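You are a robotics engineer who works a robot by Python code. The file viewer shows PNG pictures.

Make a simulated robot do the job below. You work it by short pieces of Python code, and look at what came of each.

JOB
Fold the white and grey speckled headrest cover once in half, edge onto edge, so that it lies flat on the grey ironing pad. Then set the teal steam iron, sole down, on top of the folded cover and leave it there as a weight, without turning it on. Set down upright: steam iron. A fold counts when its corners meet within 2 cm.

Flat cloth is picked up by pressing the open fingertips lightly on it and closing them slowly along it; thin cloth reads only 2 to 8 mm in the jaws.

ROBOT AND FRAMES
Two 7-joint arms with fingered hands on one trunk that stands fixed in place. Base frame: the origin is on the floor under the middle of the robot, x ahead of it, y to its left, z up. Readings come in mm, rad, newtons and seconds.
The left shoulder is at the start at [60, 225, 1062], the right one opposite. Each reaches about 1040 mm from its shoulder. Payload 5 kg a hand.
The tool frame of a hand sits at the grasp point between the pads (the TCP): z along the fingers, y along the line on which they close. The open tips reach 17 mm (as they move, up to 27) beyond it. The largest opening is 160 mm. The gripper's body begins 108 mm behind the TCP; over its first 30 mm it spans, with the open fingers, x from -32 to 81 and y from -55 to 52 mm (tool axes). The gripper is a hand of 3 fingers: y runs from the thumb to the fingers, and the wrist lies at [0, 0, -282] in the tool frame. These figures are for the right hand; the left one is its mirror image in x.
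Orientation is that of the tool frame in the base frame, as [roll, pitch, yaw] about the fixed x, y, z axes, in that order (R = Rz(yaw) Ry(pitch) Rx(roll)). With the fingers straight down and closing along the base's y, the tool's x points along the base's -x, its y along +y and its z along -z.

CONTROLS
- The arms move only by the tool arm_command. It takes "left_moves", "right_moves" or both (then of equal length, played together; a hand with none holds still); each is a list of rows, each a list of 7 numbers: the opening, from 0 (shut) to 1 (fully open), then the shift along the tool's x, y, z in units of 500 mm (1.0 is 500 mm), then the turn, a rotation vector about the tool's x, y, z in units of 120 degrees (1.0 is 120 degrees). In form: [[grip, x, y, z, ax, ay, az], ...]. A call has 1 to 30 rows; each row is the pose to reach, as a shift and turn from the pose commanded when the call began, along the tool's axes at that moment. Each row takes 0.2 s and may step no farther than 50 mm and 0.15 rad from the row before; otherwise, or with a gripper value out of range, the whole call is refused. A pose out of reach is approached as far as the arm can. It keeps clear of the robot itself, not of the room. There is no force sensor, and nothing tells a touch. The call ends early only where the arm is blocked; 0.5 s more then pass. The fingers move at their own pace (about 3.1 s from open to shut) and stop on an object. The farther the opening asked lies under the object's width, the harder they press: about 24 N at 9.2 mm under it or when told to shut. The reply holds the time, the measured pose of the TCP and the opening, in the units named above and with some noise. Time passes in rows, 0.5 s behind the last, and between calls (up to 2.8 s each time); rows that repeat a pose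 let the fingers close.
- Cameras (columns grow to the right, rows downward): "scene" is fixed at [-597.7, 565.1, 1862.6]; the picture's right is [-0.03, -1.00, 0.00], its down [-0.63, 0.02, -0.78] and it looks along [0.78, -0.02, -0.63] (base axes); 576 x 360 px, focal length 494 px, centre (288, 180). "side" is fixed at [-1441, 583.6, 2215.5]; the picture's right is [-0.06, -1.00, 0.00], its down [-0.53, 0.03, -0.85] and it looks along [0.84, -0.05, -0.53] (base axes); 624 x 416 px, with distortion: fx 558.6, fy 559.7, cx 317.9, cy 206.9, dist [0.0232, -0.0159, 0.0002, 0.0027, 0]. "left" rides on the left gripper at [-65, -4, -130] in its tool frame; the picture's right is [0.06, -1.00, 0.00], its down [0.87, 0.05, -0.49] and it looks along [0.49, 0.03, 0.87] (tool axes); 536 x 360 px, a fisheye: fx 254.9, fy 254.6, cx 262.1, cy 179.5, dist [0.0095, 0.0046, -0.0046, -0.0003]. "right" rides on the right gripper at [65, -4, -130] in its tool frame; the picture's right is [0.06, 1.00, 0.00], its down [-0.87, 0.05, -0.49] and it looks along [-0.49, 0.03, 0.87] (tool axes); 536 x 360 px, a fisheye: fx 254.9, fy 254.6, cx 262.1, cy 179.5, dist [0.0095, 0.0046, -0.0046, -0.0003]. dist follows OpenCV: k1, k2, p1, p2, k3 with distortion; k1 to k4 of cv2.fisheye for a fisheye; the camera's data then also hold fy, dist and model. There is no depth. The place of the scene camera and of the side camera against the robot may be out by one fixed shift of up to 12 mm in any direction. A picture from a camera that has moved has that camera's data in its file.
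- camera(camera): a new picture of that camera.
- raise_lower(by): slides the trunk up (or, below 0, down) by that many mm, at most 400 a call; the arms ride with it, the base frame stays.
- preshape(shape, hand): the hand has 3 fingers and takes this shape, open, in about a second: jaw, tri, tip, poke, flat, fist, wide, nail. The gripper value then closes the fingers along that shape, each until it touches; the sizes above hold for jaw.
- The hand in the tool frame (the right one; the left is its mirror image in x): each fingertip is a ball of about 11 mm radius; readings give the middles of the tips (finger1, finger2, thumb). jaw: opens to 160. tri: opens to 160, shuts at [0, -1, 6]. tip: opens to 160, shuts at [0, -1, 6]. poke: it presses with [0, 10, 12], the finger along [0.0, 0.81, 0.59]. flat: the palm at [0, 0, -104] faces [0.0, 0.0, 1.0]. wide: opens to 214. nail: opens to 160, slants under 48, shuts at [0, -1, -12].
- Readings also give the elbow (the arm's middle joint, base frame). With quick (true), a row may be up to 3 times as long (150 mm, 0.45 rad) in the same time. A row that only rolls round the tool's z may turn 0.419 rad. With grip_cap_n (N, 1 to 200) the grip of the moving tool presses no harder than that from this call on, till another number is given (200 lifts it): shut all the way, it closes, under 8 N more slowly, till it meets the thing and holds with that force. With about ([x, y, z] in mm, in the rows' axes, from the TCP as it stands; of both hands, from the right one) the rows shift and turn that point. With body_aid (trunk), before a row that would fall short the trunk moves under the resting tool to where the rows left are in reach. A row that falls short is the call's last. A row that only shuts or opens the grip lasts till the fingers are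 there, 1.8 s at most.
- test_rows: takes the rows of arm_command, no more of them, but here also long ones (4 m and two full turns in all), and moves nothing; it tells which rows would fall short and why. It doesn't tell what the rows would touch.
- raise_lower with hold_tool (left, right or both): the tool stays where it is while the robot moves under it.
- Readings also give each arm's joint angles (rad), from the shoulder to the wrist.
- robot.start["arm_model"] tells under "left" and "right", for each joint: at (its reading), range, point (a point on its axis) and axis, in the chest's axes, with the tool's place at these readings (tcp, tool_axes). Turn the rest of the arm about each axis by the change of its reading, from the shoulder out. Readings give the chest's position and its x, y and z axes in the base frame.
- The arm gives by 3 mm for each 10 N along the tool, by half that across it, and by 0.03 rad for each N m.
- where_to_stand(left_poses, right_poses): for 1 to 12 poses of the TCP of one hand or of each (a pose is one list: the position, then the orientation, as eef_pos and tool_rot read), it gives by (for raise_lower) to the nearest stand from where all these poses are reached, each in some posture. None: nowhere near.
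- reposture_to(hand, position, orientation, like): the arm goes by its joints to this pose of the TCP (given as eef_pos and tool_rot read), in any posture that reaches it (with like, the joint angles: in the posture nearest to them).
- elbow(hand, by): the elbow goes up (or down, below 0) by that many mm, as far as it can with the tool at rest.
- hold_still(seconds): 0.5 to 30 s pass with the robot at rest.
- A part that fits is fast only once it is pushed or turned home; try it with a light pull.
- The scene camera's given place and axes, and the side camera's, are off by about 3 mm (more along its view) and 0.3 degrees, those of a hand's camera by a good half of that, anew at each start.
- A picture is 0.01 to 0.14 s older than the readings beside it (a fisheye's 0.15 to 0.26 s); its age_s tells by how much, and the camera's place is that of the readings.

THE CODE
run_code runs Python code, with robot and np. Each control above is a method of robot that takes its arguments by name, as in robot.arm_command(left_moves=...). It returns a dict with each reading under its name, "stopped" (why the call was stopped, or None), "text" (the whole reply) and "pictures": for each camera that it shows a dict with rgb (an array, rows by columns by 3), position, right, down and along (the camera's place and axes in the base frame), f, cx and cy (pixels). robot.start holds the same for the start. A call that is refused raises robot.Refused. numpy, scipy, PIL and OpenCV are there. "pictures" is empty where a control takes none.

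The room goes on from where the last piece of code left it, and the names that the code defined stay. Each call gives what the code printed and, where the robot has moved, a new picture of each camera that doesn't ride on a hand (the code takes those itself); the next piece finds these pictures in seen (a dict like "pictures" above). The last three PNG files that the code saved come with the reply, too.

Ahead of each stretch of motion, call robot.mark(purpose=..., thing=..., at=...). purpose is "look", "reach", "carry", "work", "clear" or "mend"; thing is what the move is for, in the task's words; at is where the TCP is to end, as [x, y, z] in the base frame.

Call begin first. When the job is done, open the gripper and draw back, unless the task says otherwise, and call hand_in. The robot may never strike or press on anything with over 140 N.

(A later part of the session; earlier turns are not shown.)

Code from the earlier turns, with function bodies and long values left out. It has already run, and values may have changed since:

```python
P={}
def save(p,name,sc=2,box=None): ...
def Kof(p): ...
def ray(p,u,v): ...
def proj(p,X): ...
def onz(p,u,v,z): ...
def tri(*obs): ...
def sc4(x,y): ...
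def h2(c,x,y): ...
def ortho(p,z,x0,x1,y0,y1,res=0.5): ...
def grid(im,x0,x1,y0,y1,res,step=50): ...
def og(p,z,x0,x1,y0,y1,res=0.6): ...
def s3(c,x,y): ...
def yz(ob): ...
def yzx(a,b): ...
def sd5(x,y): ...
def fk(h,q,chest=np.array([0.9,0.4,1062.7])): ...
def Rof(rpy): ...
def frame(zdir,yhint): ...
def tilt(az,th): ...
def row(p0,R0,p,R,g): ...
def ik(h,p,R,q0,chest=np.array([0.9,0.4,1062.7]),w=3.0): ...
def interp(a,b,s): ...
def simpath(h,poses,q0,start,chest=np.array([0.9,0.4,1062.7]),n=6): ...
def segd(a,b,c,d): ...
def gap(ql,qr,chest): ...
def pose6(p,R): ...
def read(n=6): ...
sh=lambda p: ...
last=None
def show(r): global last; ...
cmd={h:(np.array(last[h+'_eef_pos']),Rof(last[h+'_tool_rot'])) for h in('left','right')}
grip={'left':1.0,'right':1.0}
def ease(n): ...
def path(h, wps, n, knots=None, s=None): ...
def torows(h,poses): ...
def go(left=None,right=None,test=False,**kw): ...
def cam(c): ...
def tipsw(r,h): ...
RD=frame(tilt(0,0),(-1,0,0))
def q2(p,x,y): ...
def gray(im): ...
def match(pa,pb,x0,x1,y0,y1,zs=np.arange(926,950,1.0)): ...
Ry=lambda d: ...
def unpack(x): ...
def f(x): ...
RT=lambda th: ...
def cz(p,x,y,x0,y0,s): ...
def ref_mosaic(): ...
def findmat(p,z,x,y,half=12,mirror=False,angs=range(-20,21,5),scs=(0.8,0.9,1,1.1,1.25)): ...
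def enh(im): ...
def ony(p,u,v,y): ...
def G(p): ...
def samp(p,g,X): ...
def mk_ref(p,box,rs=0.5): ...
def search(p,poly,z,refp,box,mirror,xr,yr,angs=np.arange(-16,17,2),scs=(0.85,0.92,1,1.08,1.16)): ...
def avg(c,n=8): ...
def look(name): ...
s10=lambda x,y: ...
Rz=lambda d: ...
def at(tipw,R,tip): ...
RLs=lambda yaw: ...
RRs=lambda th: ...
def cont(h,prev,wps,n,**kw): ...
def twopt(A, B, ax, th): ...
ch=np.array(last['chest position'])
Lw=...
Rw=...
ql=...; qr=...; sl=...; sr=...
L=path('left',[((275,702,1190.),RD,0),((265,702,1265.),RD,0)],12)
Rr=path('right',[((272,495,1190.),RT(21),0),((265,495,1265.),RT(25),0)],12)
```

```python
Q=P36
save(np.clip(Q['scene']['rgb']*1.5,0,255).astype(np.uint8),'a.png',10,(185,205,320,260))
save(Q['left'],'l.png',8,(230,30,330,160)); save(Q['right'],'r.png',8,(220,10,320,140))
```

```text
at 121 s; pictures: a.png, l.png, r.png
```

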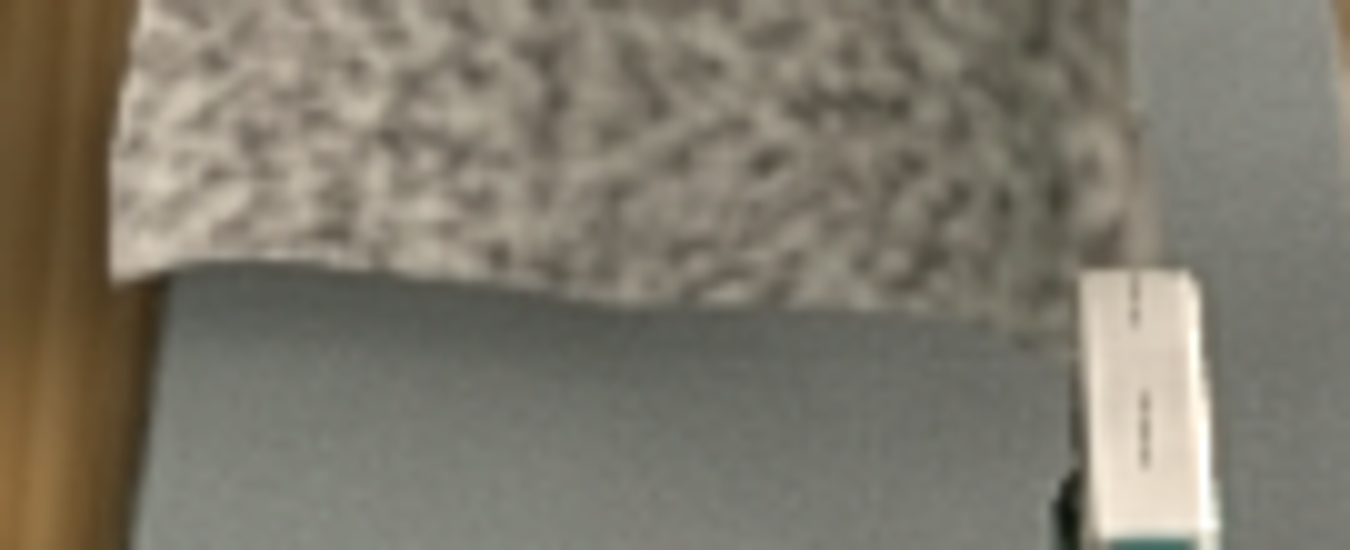

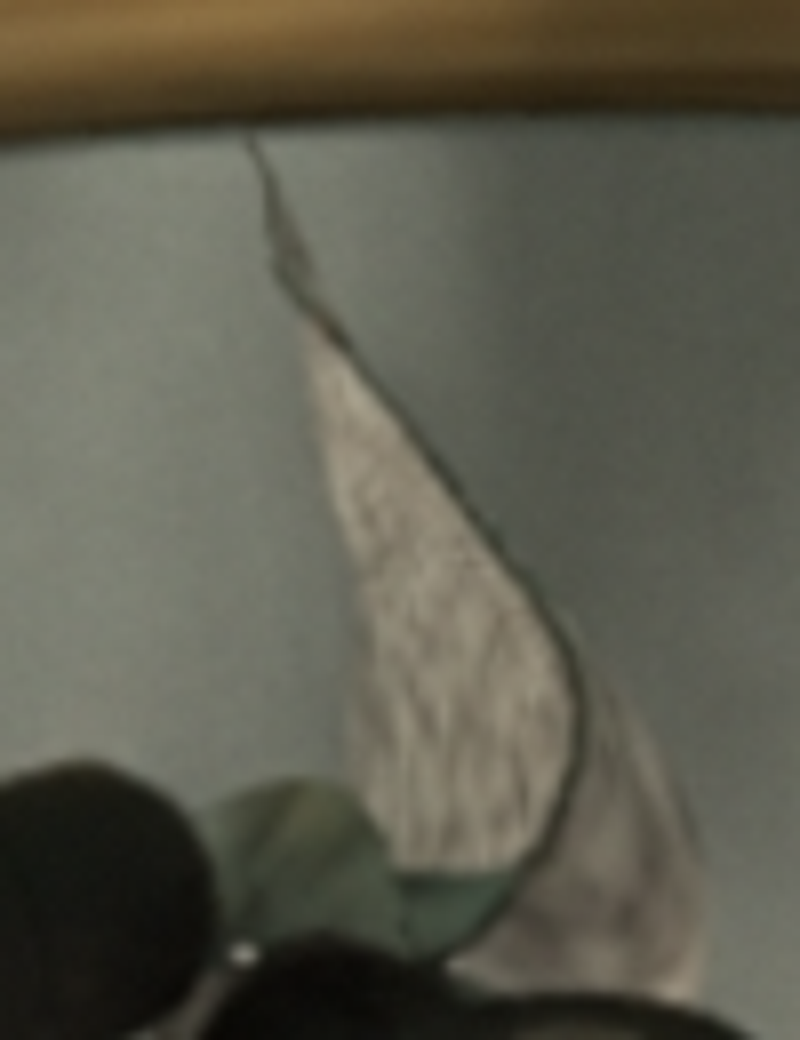

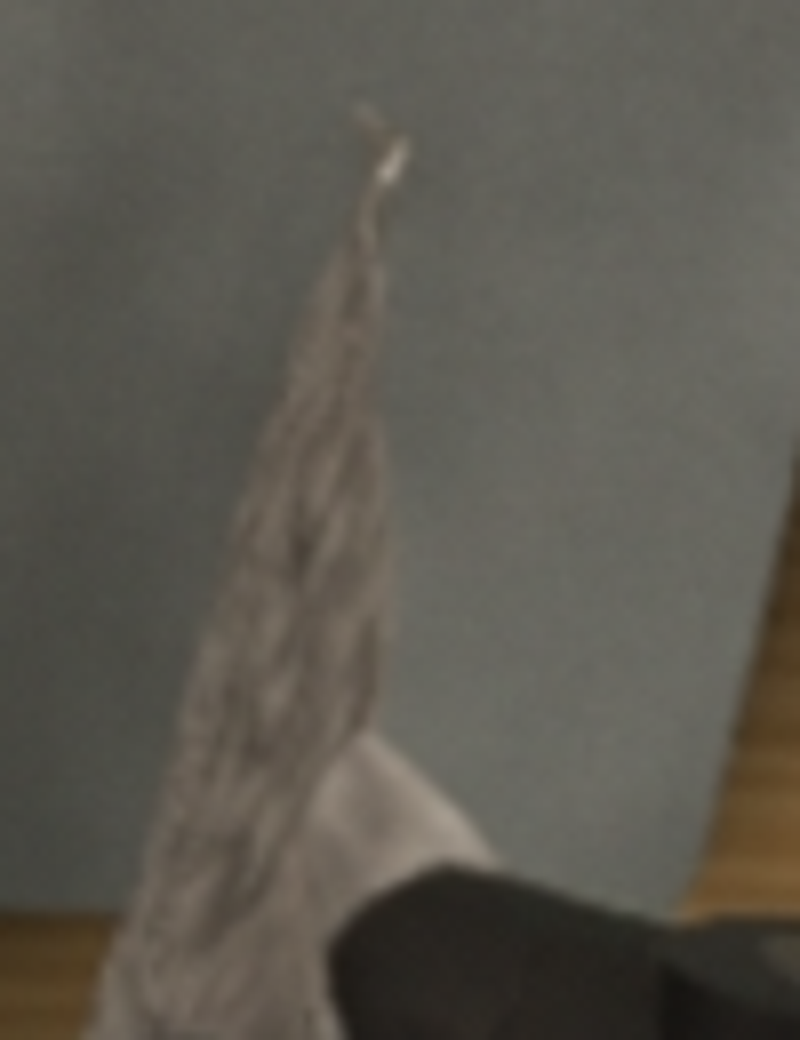

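```python
Q=P36
print('BL',tri(cz(Q['left'],247,130,230,30,8),cz(Q['scene'],110,285,185,205,10)))
for v in (330,350,370):
    print('BR',tri(cz(Q['right'],360,105,220,10,8),cz(Q['scene'],1160,v,185,205,10)))
print('edge mid',[ (lambda o,d:(o+d*(272-o[0])/d[0]).round())(*ray(*cz(Q['scene'],x,y,185,205,10))) for x,y in((110,285),(240,258),(600,305),(900,315),(1070,345))])
save(Q['side'],'b.png',10,(235,160,335,260))
```

```text
BL (array([266.9, 768.3, 995.5]), [1.5, 1.5])
BR (array([266.4, 510.6, 974.5]), [2.3, 2.3])
BR (array([265.9, 511.6, 968.6]), [3.4, 3.4])
BR (array([265.5, 512.5, 962.7]), [4.5, 4.5])
edge mid [array([272., 768., 991.]), array([272., 735., 999.]), array([272., 648., 980.]), array([272., 573., 974.]), array([272., 531., 962.])]
at 121 s; pictures: b.png
```

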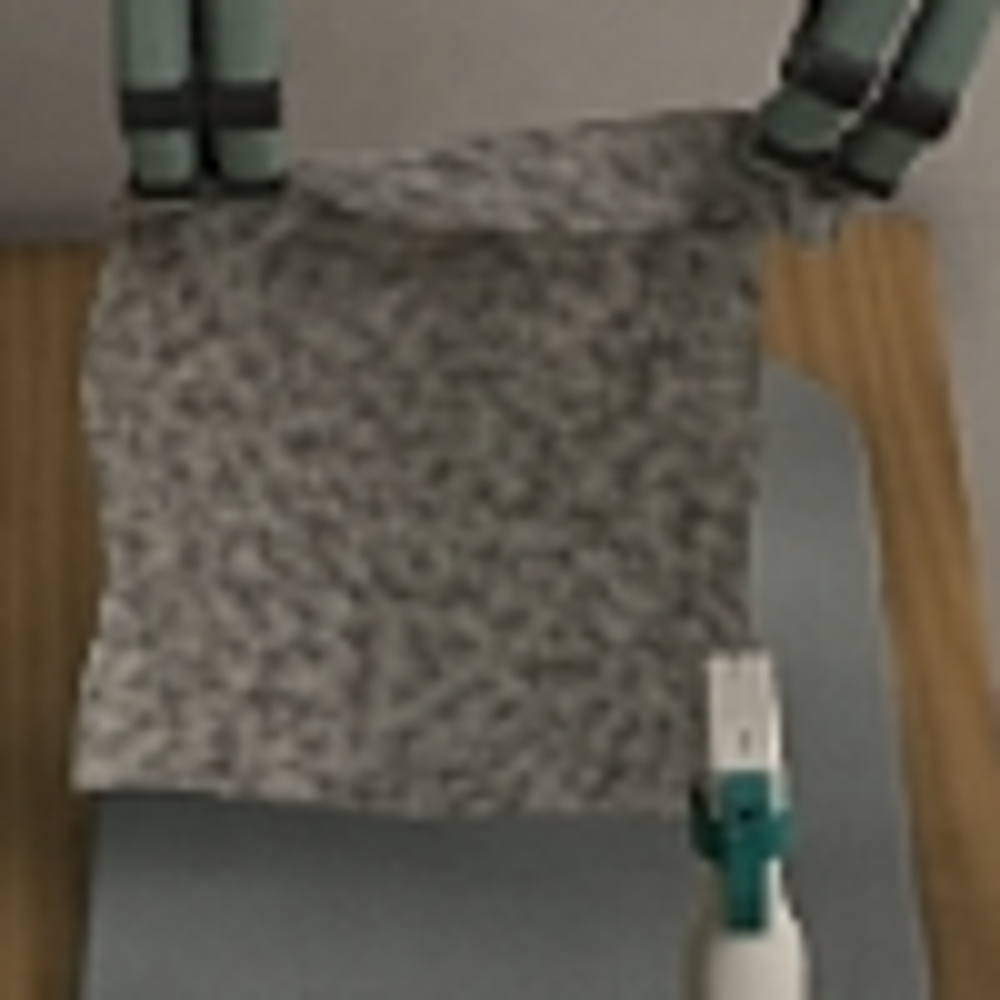

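```python
Ql=avg('left'); Qr=avg('right')
def br(p,g=1.6): return np.clip(255*(np.asarray(p['rgb'],float)/255)**(1/g),0,255).astype(np.uint8)
save(br(Ql),'l.png',6,(200,100,350,355)); save(br(Qr),'r.png',6,(190,80,330,320))
save(br(P36['scene']),'a.png',11,(188,125,335,175))
```

```text
at 124 s; pictures: l.png, r.png, a.png
```

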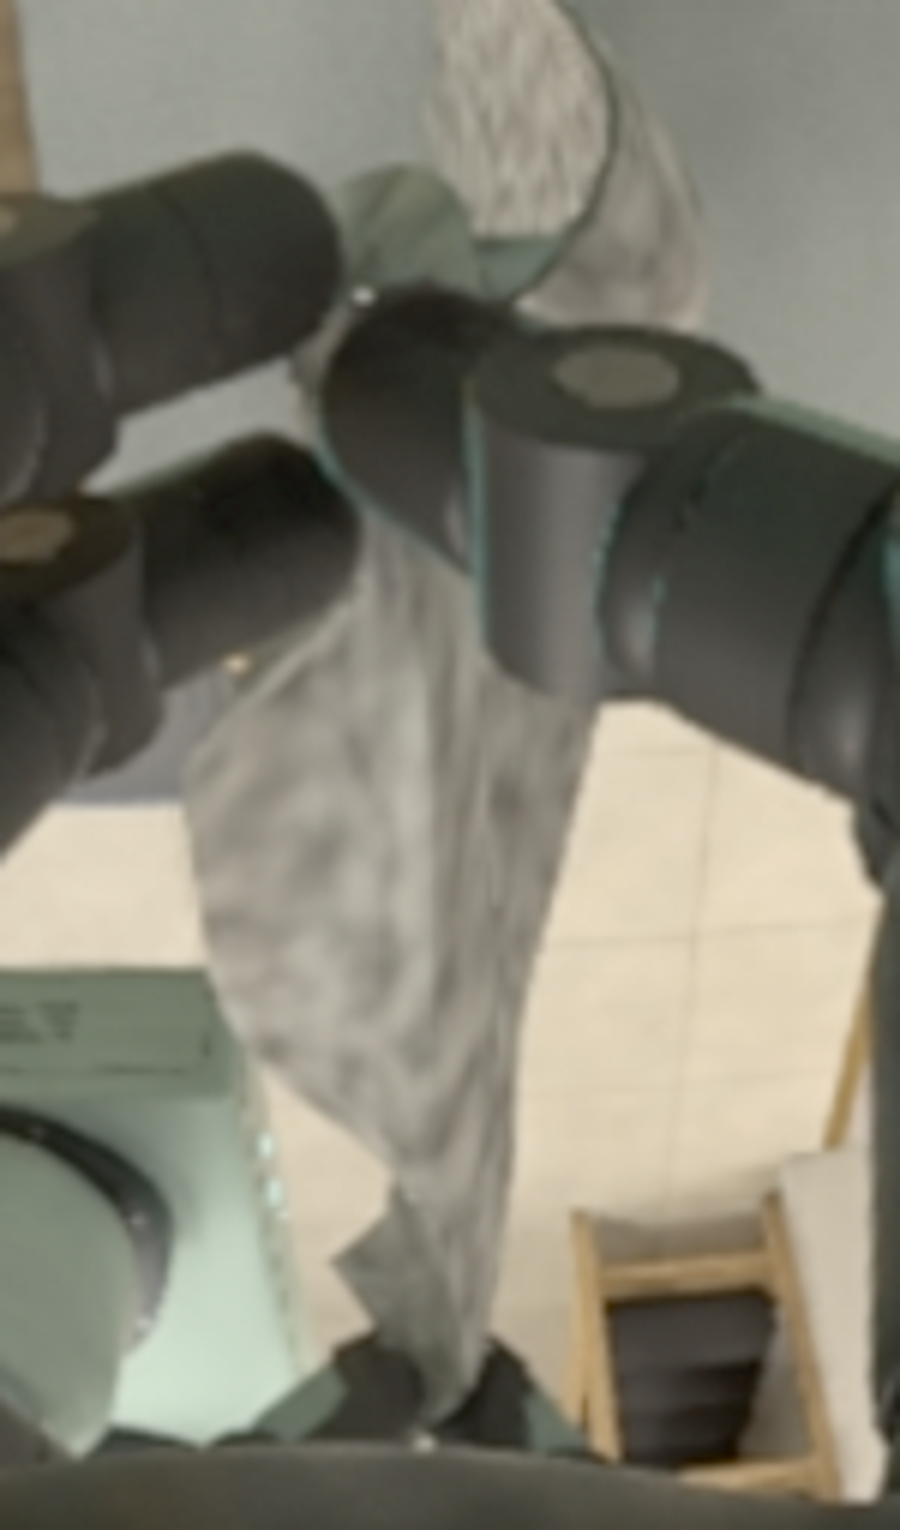

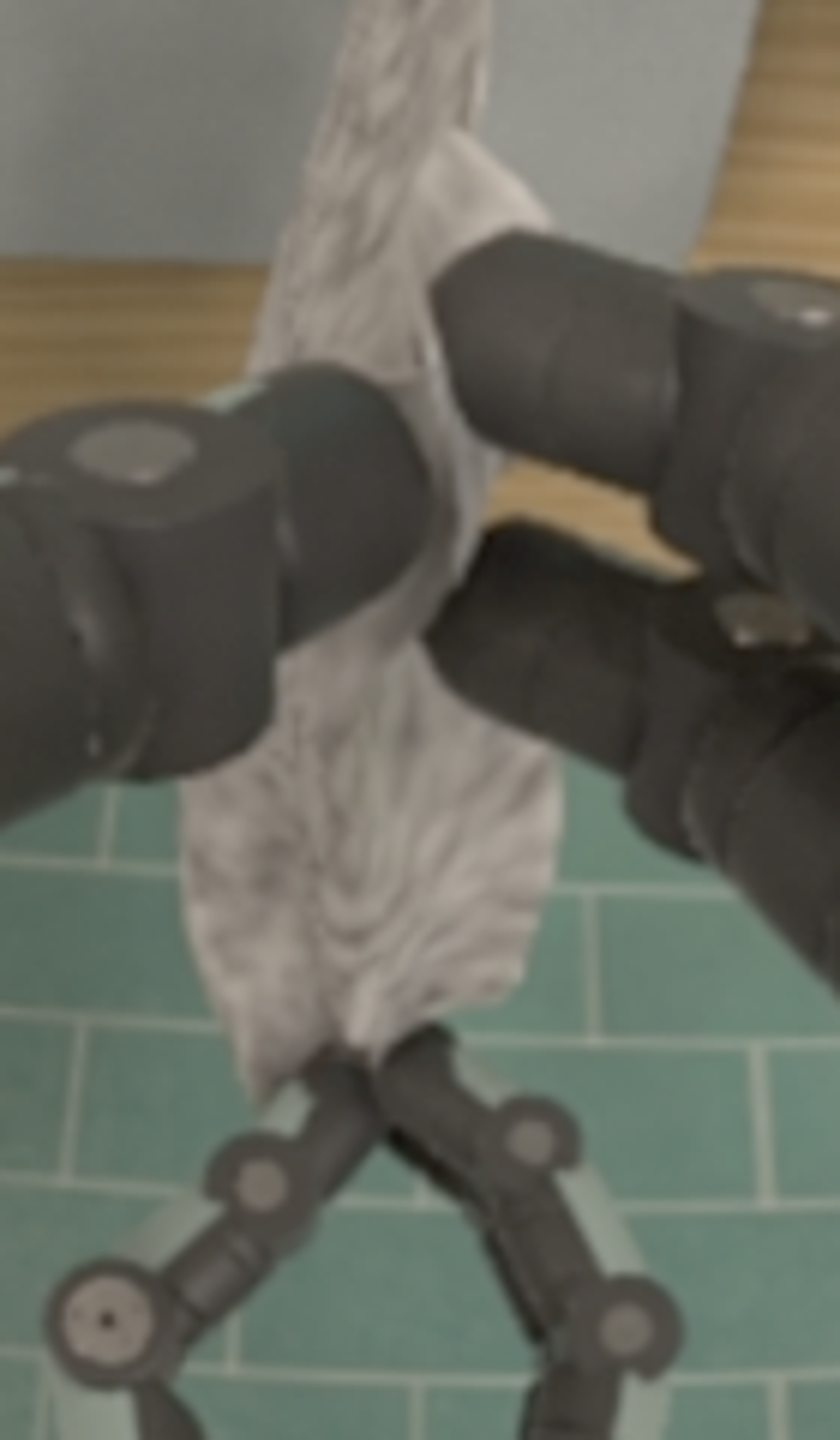

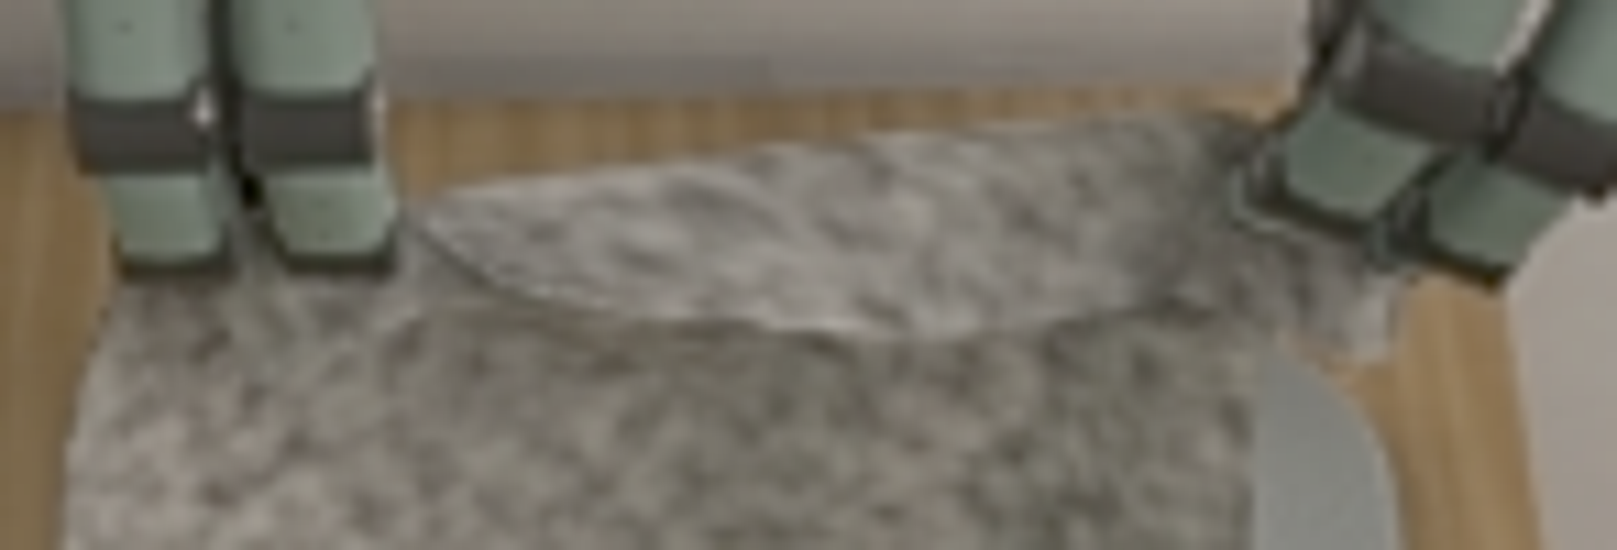

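```python
L=path('left',[((259,702,1226.),RD,0),((281,702,1197.),RD,0),((360,702,1118.),RD,0)],14,knots=[0,0.25,0.45,1])
Rr=path('right',[((259,496,1247.),RT(25),0),((281,497,1220.),RT(24.5),0),((360,497,1144.),RT(23),0)],14,knots=[0,0.25,0.45,1])
print([round(float(np.linalg.norm(a[0]-b[0])),1) for a,b in zip(L,Rr)])
if go(L,Rr,test=True):
    robot.mark(purpose='work',thing='headrest cover',at=[360,702,1118])
    r=go(L,Rr)
    look('P37'); save(np.clip(P37['scene']['rgb']*1.5,0,255).astype(np.uint8),'a.png',8,(180,145,340,265))
```

```text
[207.0, 206.9, 206.9, 207.0, 207.0, 206.4, 206.3, 206.4, 206.5, 206.6, 206.6, 206.6, 206.6, 206.6]
['every row is in reach']
t 127.2 stopped None chest [-0.7, -0.2, 1177.2]
left [359.6, 703.2, 1117.4] [-3.138, -0.004, -1.565] gap 4.2 tips [[-14.9, 10.9, 4.5], [15.2, 10.9, 5.0], [0.1, -7.0, 2.1]] 
    q [0.691, 0.218, -0.253, 1.496, -0.546, 1.367, 1.871] elbow [149.1, 437.5, 1507.9]
right [360.5, 497.5, 1143.2] [3.141, 0.404, -1.569] gap 6.9 tips [[15.2, 9.3, 4.1], [-14.3, 11.1, 5.0], [0.1, -9.4, 1.9]] 
    q [-0.96, 1.201, 0.469, 0.867, -0.829, 1.307, -2.168] elbow [268.3, 43.8, 1395.1]
["left joints allow a turn about the tool's z of: [4.887, -1.222]", "right joints allow a turn about the tool's z of: [5.934, -0.873]"]
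   left meas-cmd [-0.4  1.2 -0.6] [-0.004 -0.004  0.006]
   right meas-cmd [ 0.5  0.5 -0.8] [0.003 0.001 0.002]
at 127 s; pictures: scene, side, l.png, r.png, a.png
```

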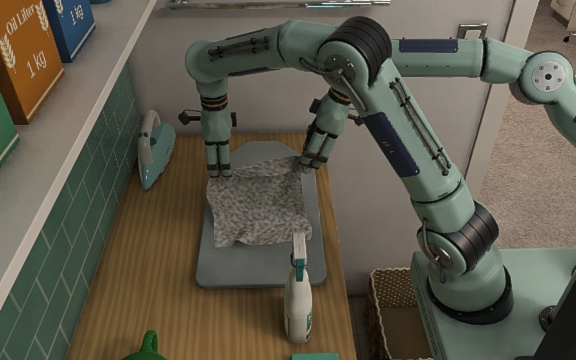

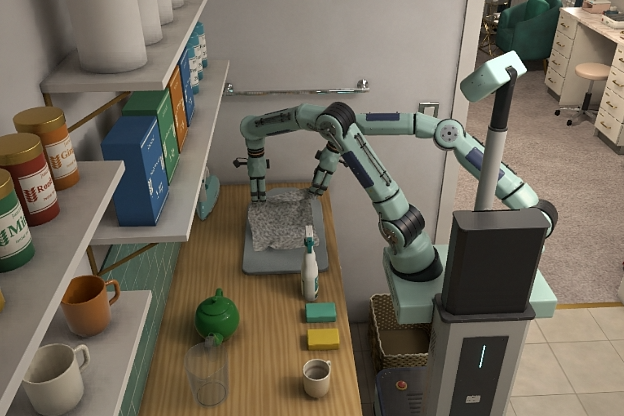

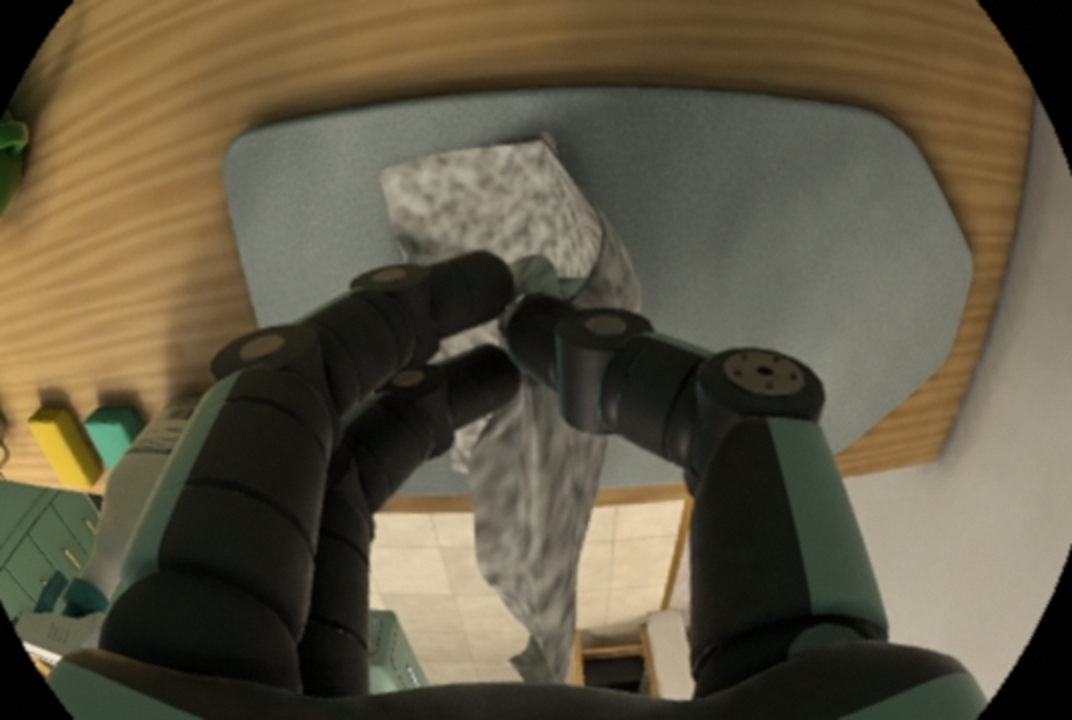

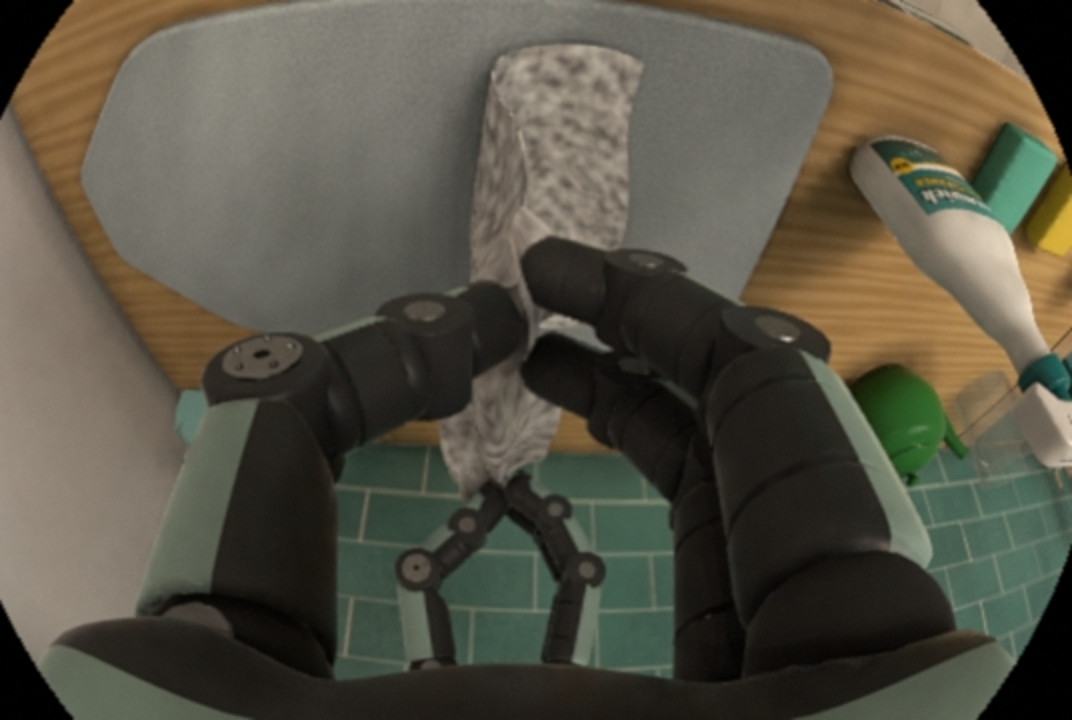

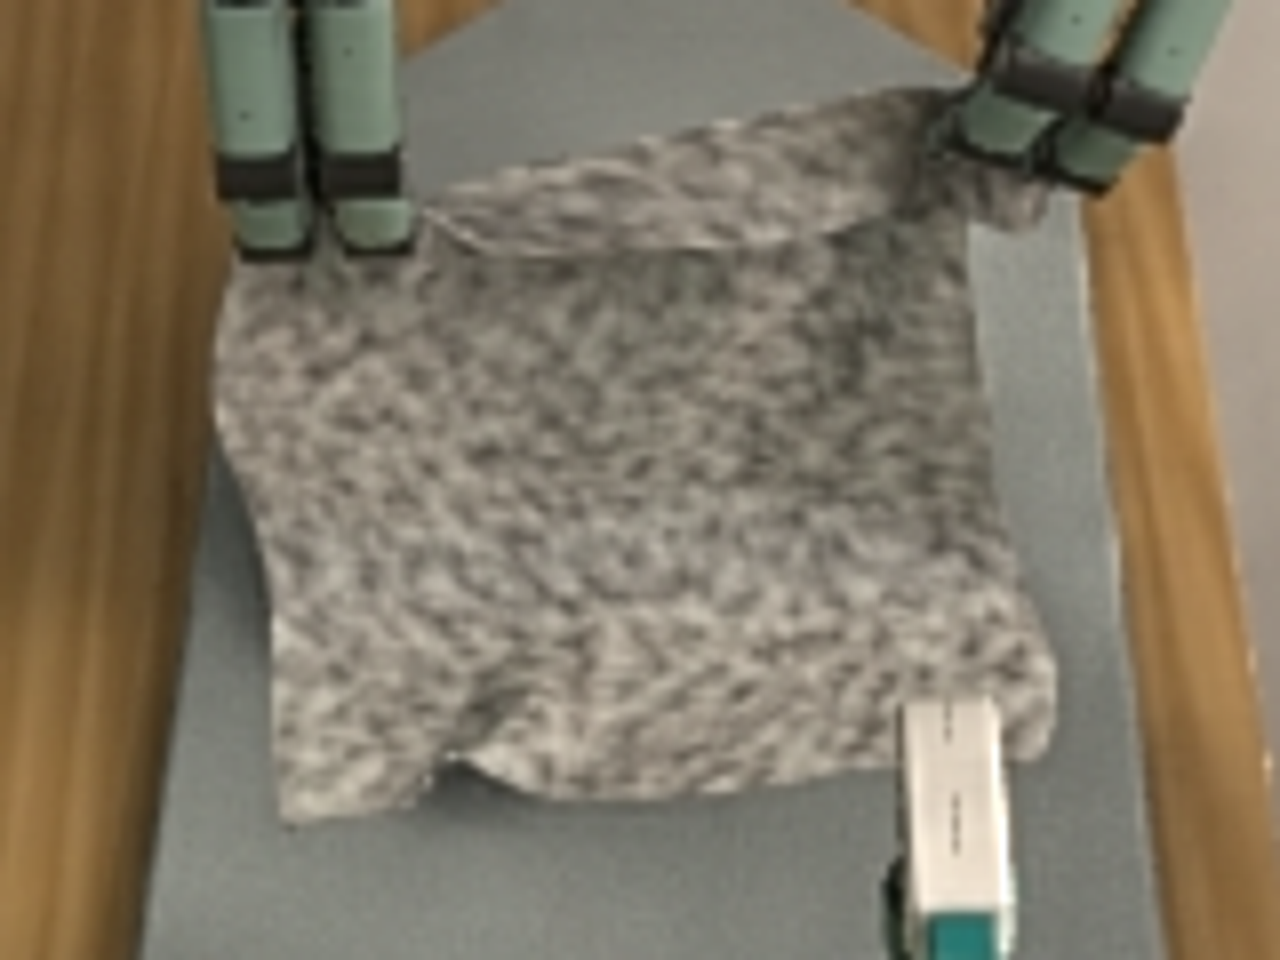

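```python
Q=P37
print('BL',onz(*q2(Q['left'],380,172),932.5),'BR',onz(*q2(Q['right'],643,63),932.5))
print('scene BL',onz(*cz(Q['scene'],280,825,180,145,8),932.5),'BR',onz(*cz(Q['scene'],1048,760,180,145,8),932.5))
print('pucker',[onz(*cz(Q['scene'],x,y,180,145,8),932.5) for x,y in((415,805),(455,757),(545,798))])
save(og(Q['left'],932.5,200,460,430,780,0.4),'l.png',1); save(og(Q['right'],932.5,200,460,430,780,0.4),'r.png',1)
```

```text
BL [271.84982236 727.17294433 932.5       ] BR [293.31330199 483.55417256 932.5       ]
scene BL [276.26291638 726.98318779 932.5       ] BR [297.68453387 480.4148966  932.5       ]
pucker [array([283.71973526, 684.48249411, 932.5       ]), array([304.62846816, 672.76605091, 932.5       ]), array([285.57530922, 642.94077966, 932.5       ])]
at 127 s; pictures: l.png, r.png
```

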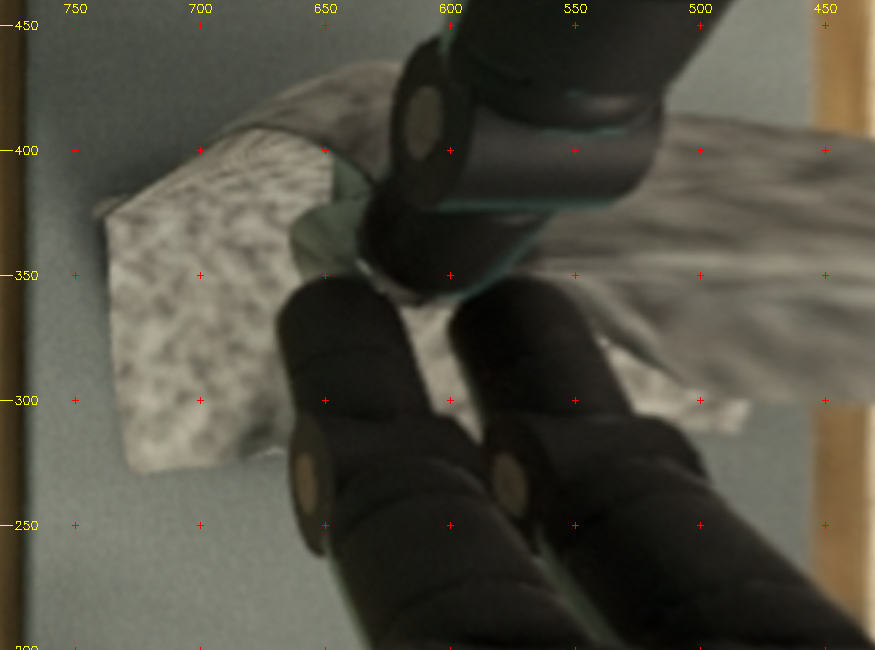

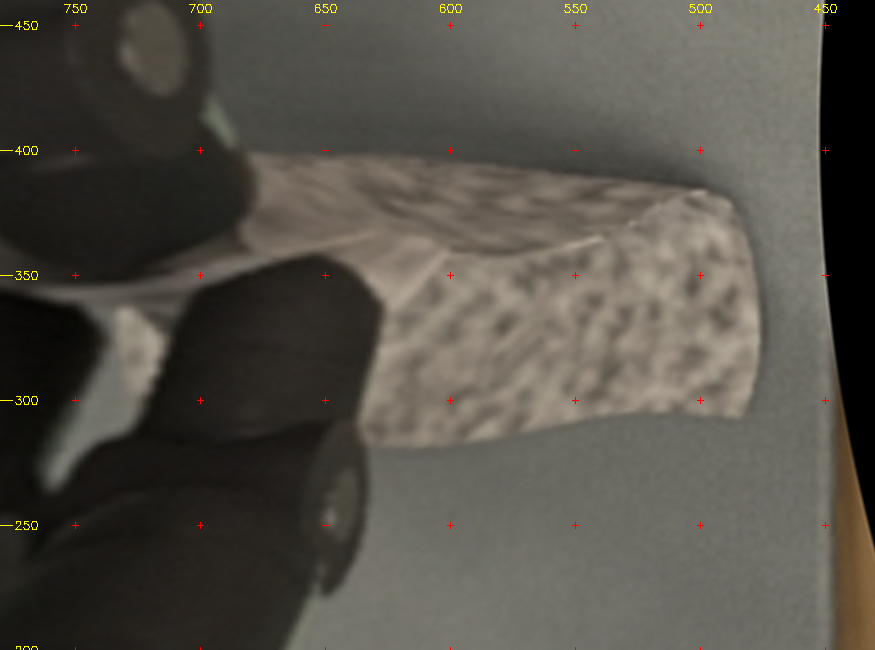

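```python
for n in ['P']+['P%d'%i for i in range(1,38)]:
    if n in globals():
        q=globals()[n]
        try: print(n,{c:np.round(q[c]['position']).astype(int).tolist() for c in('left','right') if c in q})
        except Exception as e: print(n,e)
save(og(P['scene'],932.5,200,650,430,780,0.5),'a.png',1)
```

```text
P {'left': [487, 457, 1310], 'right': [463, 58, 1308]}
P1 {'left': [293, 767, 1160], 'right': [300, 378, 1149]}
P2 {'left': [307, 771, 1079], 'right': [293, 423, 1078]}
P3 {'left': [325, 771, 1080], 'right': [311, 426, 1077]}
P4 {'left': [325, 771, 1094], 'right': [310, 419, 1091]}
P5 {'left': [308, 770, 1080], 'right': [295, 427, 1077]}
P6 {'left': [310, 770, 1078], 'right': [299, 428, 1074]}
P7 {'left': [316, 771, 1078], 'right': [304, 428, 1075]}
P8 {'left': [426, 769, 1164], 'right': [410, 388, 1135]}
P9 {'left': [546, 772, 1098], 'right': [523, 371, 1055]}
P10 {'left': [516, 760, 1098], 'right': [509, 364, 1062]}
P11 {'left': [406, 765, 1169], 'right': [373, 387, 1141]}
P12 {'left': [513, 766, 1096], 'right': [481, 376, 1064]}
P13 {'left': [490, 753, 1103], 'right': [452, 368, 1073]}
P14 {'left': [514, 755, 1092], 'right': [479, 370, 1060]}
P15 {'left': [513, 773, 1129], 'right': [474, 385, 1062]}
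P16 {'left': [513, 773, 1129], 'right': [449, 370, 1074]}
P17 {'left': [513, 773, 1129], 'right': [457, 375, 1094]}
P18 {'left': [502, 734, 1094], 'right': [471, 363, 1060]}
P19 {'left': [530, 739, 1093], 'right': [511, 360, 1057]}
P20 {'left': [557, 748, 1092], 'right': [544, 360, 1053]}
P21 {'left': [560, 747, 1138], 'right': [541, 355, 1097]}
P22 {'left': [437, 744, 1092], 'right': [422, 374, 1069]}
P23 {'left': [386, 753, 1093], 'right': [372, 386, 1076]}
P24 {'left': [342, 756, 1078], 'right': [363, 408, 1062]}
P25 {'left': [342, 756, 1078], 'right': [364, 408, 1062]}
P26 {'left': [373, 754, 1079], 'right': [362, 409, 1061]}
P27 {'left': [334, 755, 1077], 'right': [362, 410, 1061]}
P28 {'left': [240, 751, 1084], 'right': [288, 409, 1111]}
P29 {'left': [240, 751, 1084], 'right': [288, 408, 1111]}
P30 {'left': [242, 773, 1082], 'right': [254, 427, 1079]}
P31 {'left': [202, 773, 1083], 'right': [252, 428, 1080]}
P32 {'left': [227, 763, 1079], 'right': [265, 432, 1078]}
P33 {'left': [243, 763, 1076], 'right': [280, 431, 1075]}
P34 {'left': [294, 767, 1240], 'right': [289, 395, 1217]}
P35 {'left': [294, 767, 1240], 'right': [289, 395, 1217]}
P36 {'left': [268, 768, 1395], 'right': [270, 380, 1356]}
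P37 {'left': [364, 767, 1248], 'right': [363, 385, 1238]}
at 127 s; pictures: a.png
```

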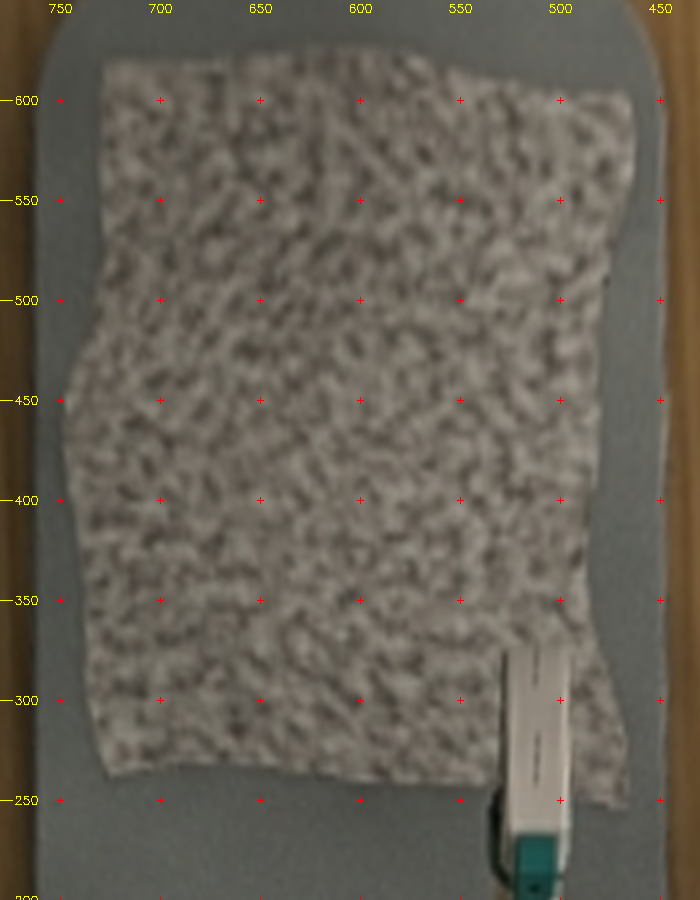

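```python
L=path('left',[((445,702,1116.),RD,0)],9)
Rr=path('right',[((445,497,1141.),RT(26),0)],9)
if go(L,Rr,test=True):
    robot.mark(purpose='work',thing='headrest cover',at=[445,702,1116])
    r=go(L,Rr)
    look('P38'); save(np.clip(P38['scene']['rgb']*1.5,0,255).astype(np.uint8),'a.png',8,(180,135,340,255))
```

```text
['every row is in reach']
t 132.4 stopped None chest [-0.8, -0.5, 1177.2]
left [446.1, 700.9, 1116.5] [-3.138, -0.004, -1.565] gap 4.2 tips [[-14.9, 10.9, 4.5], [15.2, 10.9, 5.0], [0.1, -7.0, 2.1]] 
    q [0.607, 0.374, -0.237, 1.286, -0.578, 1.47, 1.932] elbow [205.5, 451.1, 1476.6]
right [444.1, 496.2, 1140.4] [3.139, 0.452, -1.569] gap 6.9 tips [[15.2, 9.3, 4.1], [-14.3, 11.1, 5.0], [0.1, -9.4, 1.9]] 
    q [-0.902, 1.319, 0.466, 0.6, -0.829, 1.412, -2.393] elbow [290.6, 55.0, 1349.1]
["left joints allow a turn about the tool's z of: [5.061, -1.571]", "right joints allow a turn about the tool's z of: [5.76, -0.698]"]
   left meas-cmd [ 1.1 -1.1  0.5] [-0.004 -0.004  0.006]
   right meas-cmd [-0.9 -0.8 -0.6] [-0.002  0.002  0.003]
at 133 s; pictures: scene, side, l.png, r.png, a.png
```

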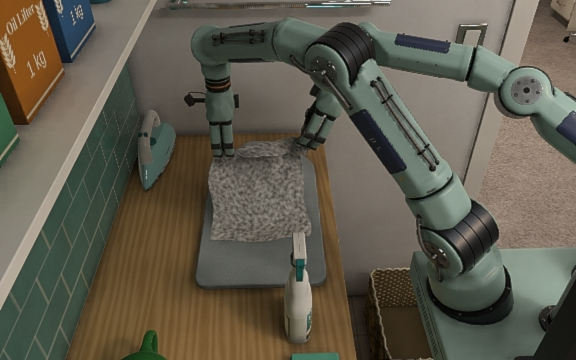

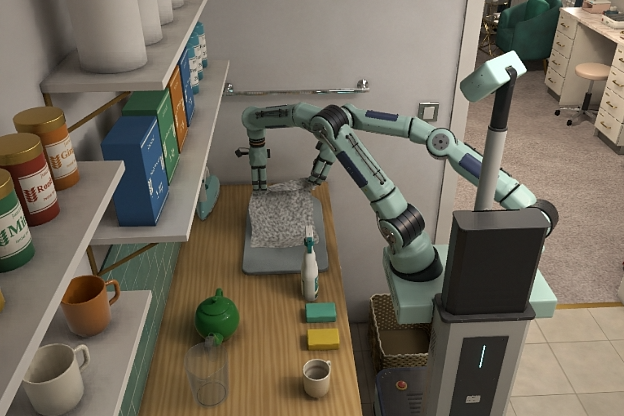

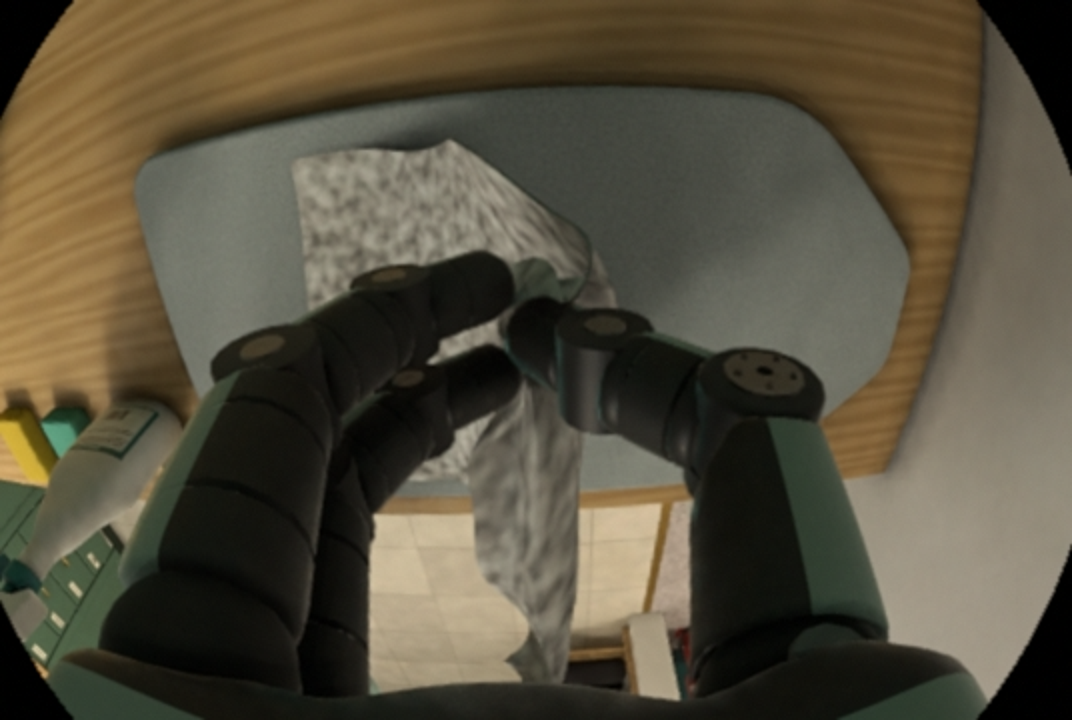

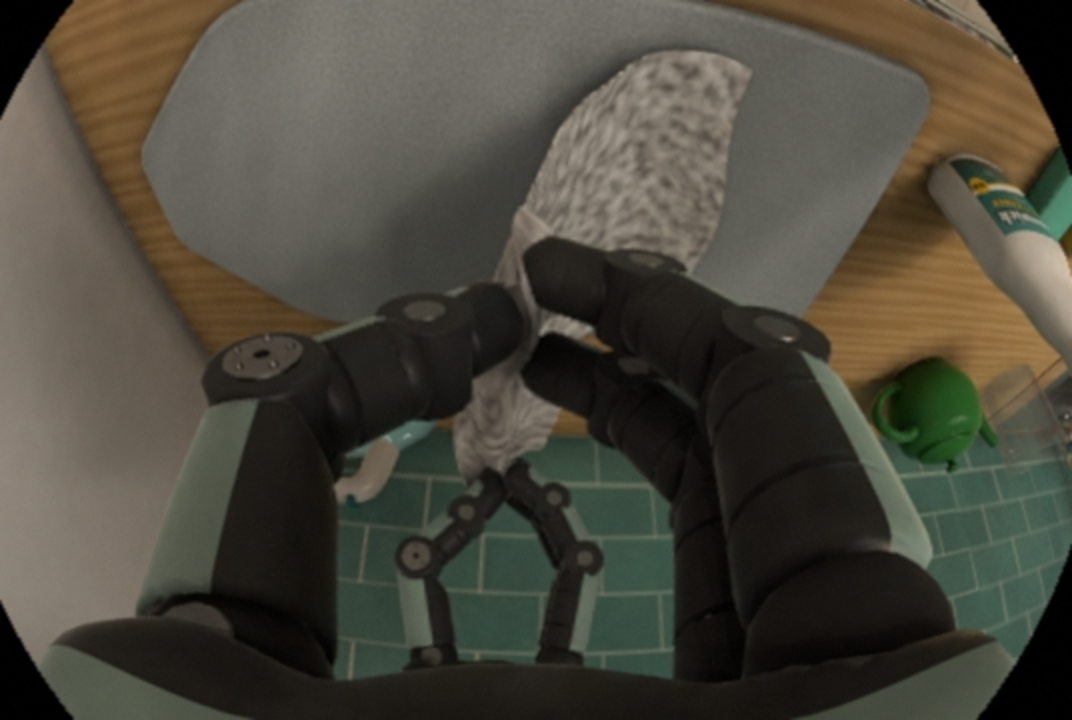

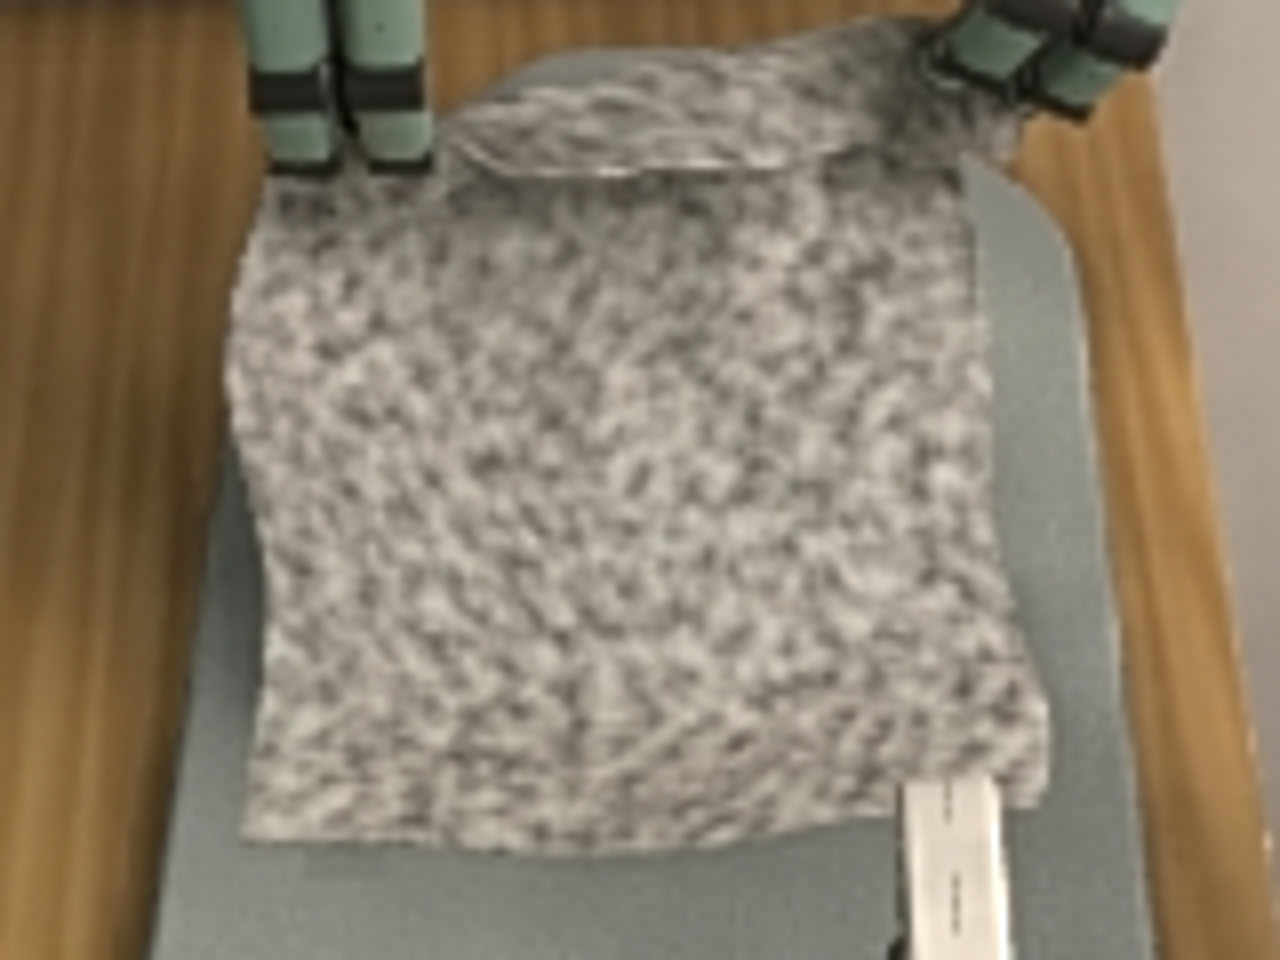

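```python
Q=P38
print('BL',onz(*q2(Q['left'],292,160),932.5),'BR',onz(*q2(Q['right'],753,70),932.5))
print('scene BL',onz(*cz(Q['scene'],242,840,180,135,8),932.5),'BR',onz(*cz(Q['scene'],1040,808,180,135,8),932.5))
save(og(Q['left'],932.5,250,510,430,780,0.4),'l.png',1); save(og(Q['right'],932.5,250,510,430,780,0.4),'r.png',1)
```

```text
BL [298.7302741  744.66206207 932.5       ] BR [309.78583048 482.62305917 932.5       ]
scene BL [305.29278906 741.76238395 932.5       ] BR [312.18595616 482.09965781 932.5       ]
at 133 s; pictures: l.png, r.png
```

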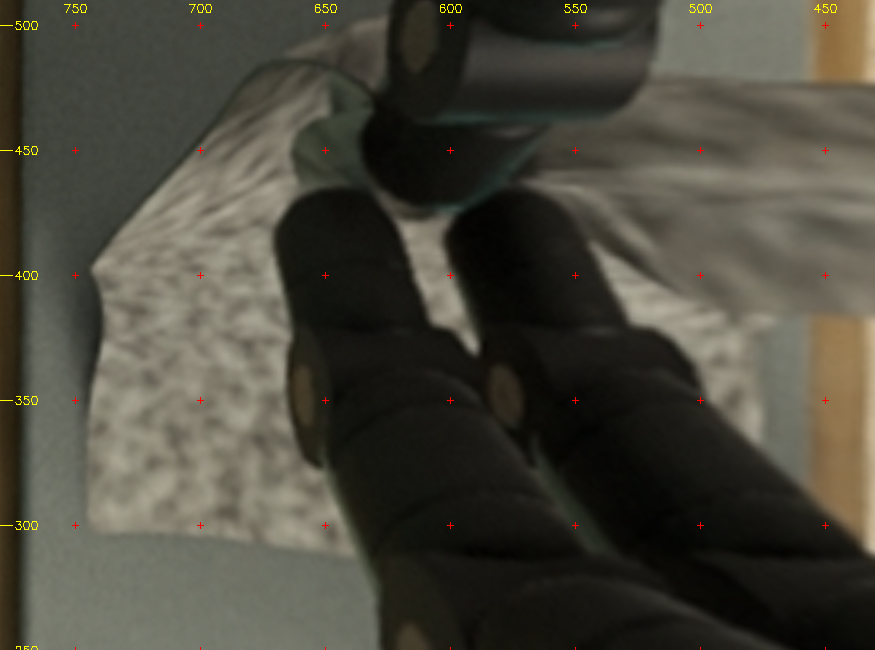

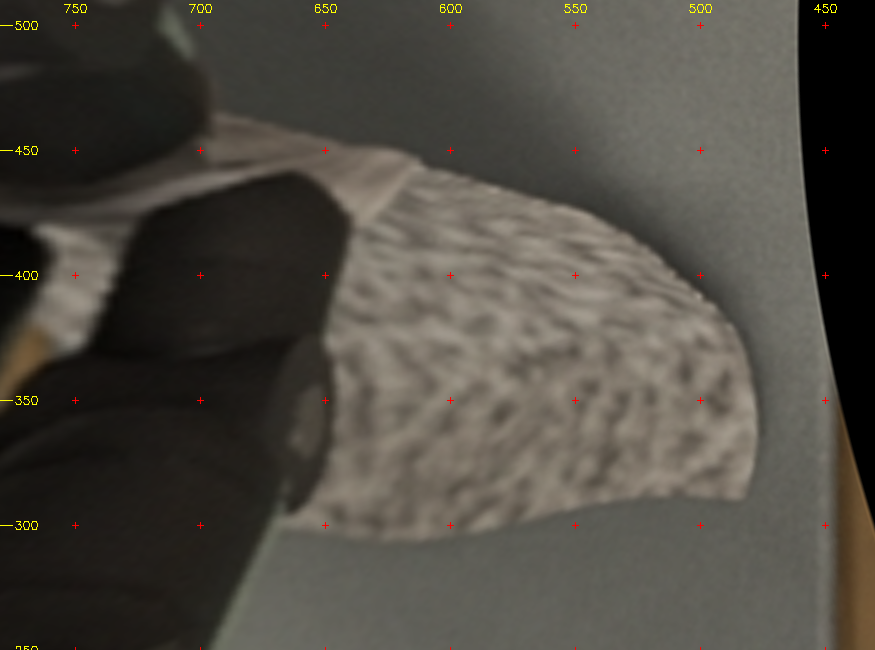

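```python
Lw=[((476,705,1062.),RD,0),((474,707,1040.),Ry(4)@RD,0),((442,711,1020.),Ry(18)@RD,0),((412,714,992.),Ry(33)@RD,0)]
Rw=[((476,499,1084.),RT(27),0),((472,501,1061.),Ry(1)@RT(26.5),0),((430,505,1036.),Ry(8)@RT(25),0),((389,508,997.),Ry(17)@RT(24),0)]
kn=[0,0.33,0.47,0.72,1]
L=path('left',Lw,20,knots=kn); Rr=path('right',Rw,20,knots=kn)
print([round(float(np.linalg.norm(a[0]-b[0])),1) for a,b in zip(L,Rr)])
go(L,Rr,test=True)
qr=simpath('right',[(np.array(w[0]),w[1]) for w in Rw],last['right_joint angles'],cmd['right'],ch)
ql=simpath('left',[(np.array(w[0]),w[1]) for w in Lw],last['left_joint angles'],cmd['left'],ch)
print(gap(ql,qr,ch).min(), (Ry(30)@RD)[:,2])
```

```text
[206.5, 206.6, 206.7, 206.8, 206.9, 207.0, 207.1, 207.2, 207.1, 207.0, 207.0, 207.0, 207.0, 207.0, 207.0, 207.1, 207.2, 207.3, 207.3, 207.3]
['every row is in reach']
right [ 476.  499. 1084.] err 0.0 q [-0.84  1.39  0.48  0.62 -0.81  1.29 -2.39] elbow [ 314.   55. 1319.] wrist [ 476.  371. 1335.]
right [ 472.  501. 1061.] err 0.0 q [-0.84  1.41  0.48  0.63 -0.81  1.27 -2.38] elbow [ 316.   58. 1309.] wrist [ 476.  375. 1313.]
right [ 430.  505. 1036.] err 0.0 q [-0.84  1.45  0.51  0.64 -0.76  1.31 -2.36] elbow [ 316.   64. 1298.] wrist [ 466.  386. 1289.]
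right [389. 508. 997.] err 0.0 q [-0.82  1.52  0.56  0.64 -0.71  1.33 -2.36] elbow [ 321.   69. 1271.] wrist [ 464.  393. 1243.]
left [ 476.  705. 1062.] err 0.0 q [ 0.61  0.48 -0.23  1.26 -0.54  1.37  1.99] elbow [ 234.  467. 1449.] wrist [ 476.  705. 1344.]
left [ 474.  707. 1040.] err 0.0 q [ 0.6   0.54 -0.25  1.22 -0.58  1.41  2.  ] elbow [ 252.  471. 1433.] wrist [ 494.  707. 1321.]
left [ 442.  711. 1020.] err 0.0 q [ 0.55  0.66 -0.33  1.11 -0.76  1.65  1.94] elbow [ 290.  472. 1398.] wrist [ 529.  711. 1288.]
left [412. 714. 992.] err 0.0 q [ 0.53  0.84 -0.43  0.97 -0.93  1.89  1.83] elbow [ 331.  473. 1344.] wrist [ 565.  714. 1228.]
173.0 [-0.5        0.        -0.8660254]
at 135 s; pictures: scene, side
```

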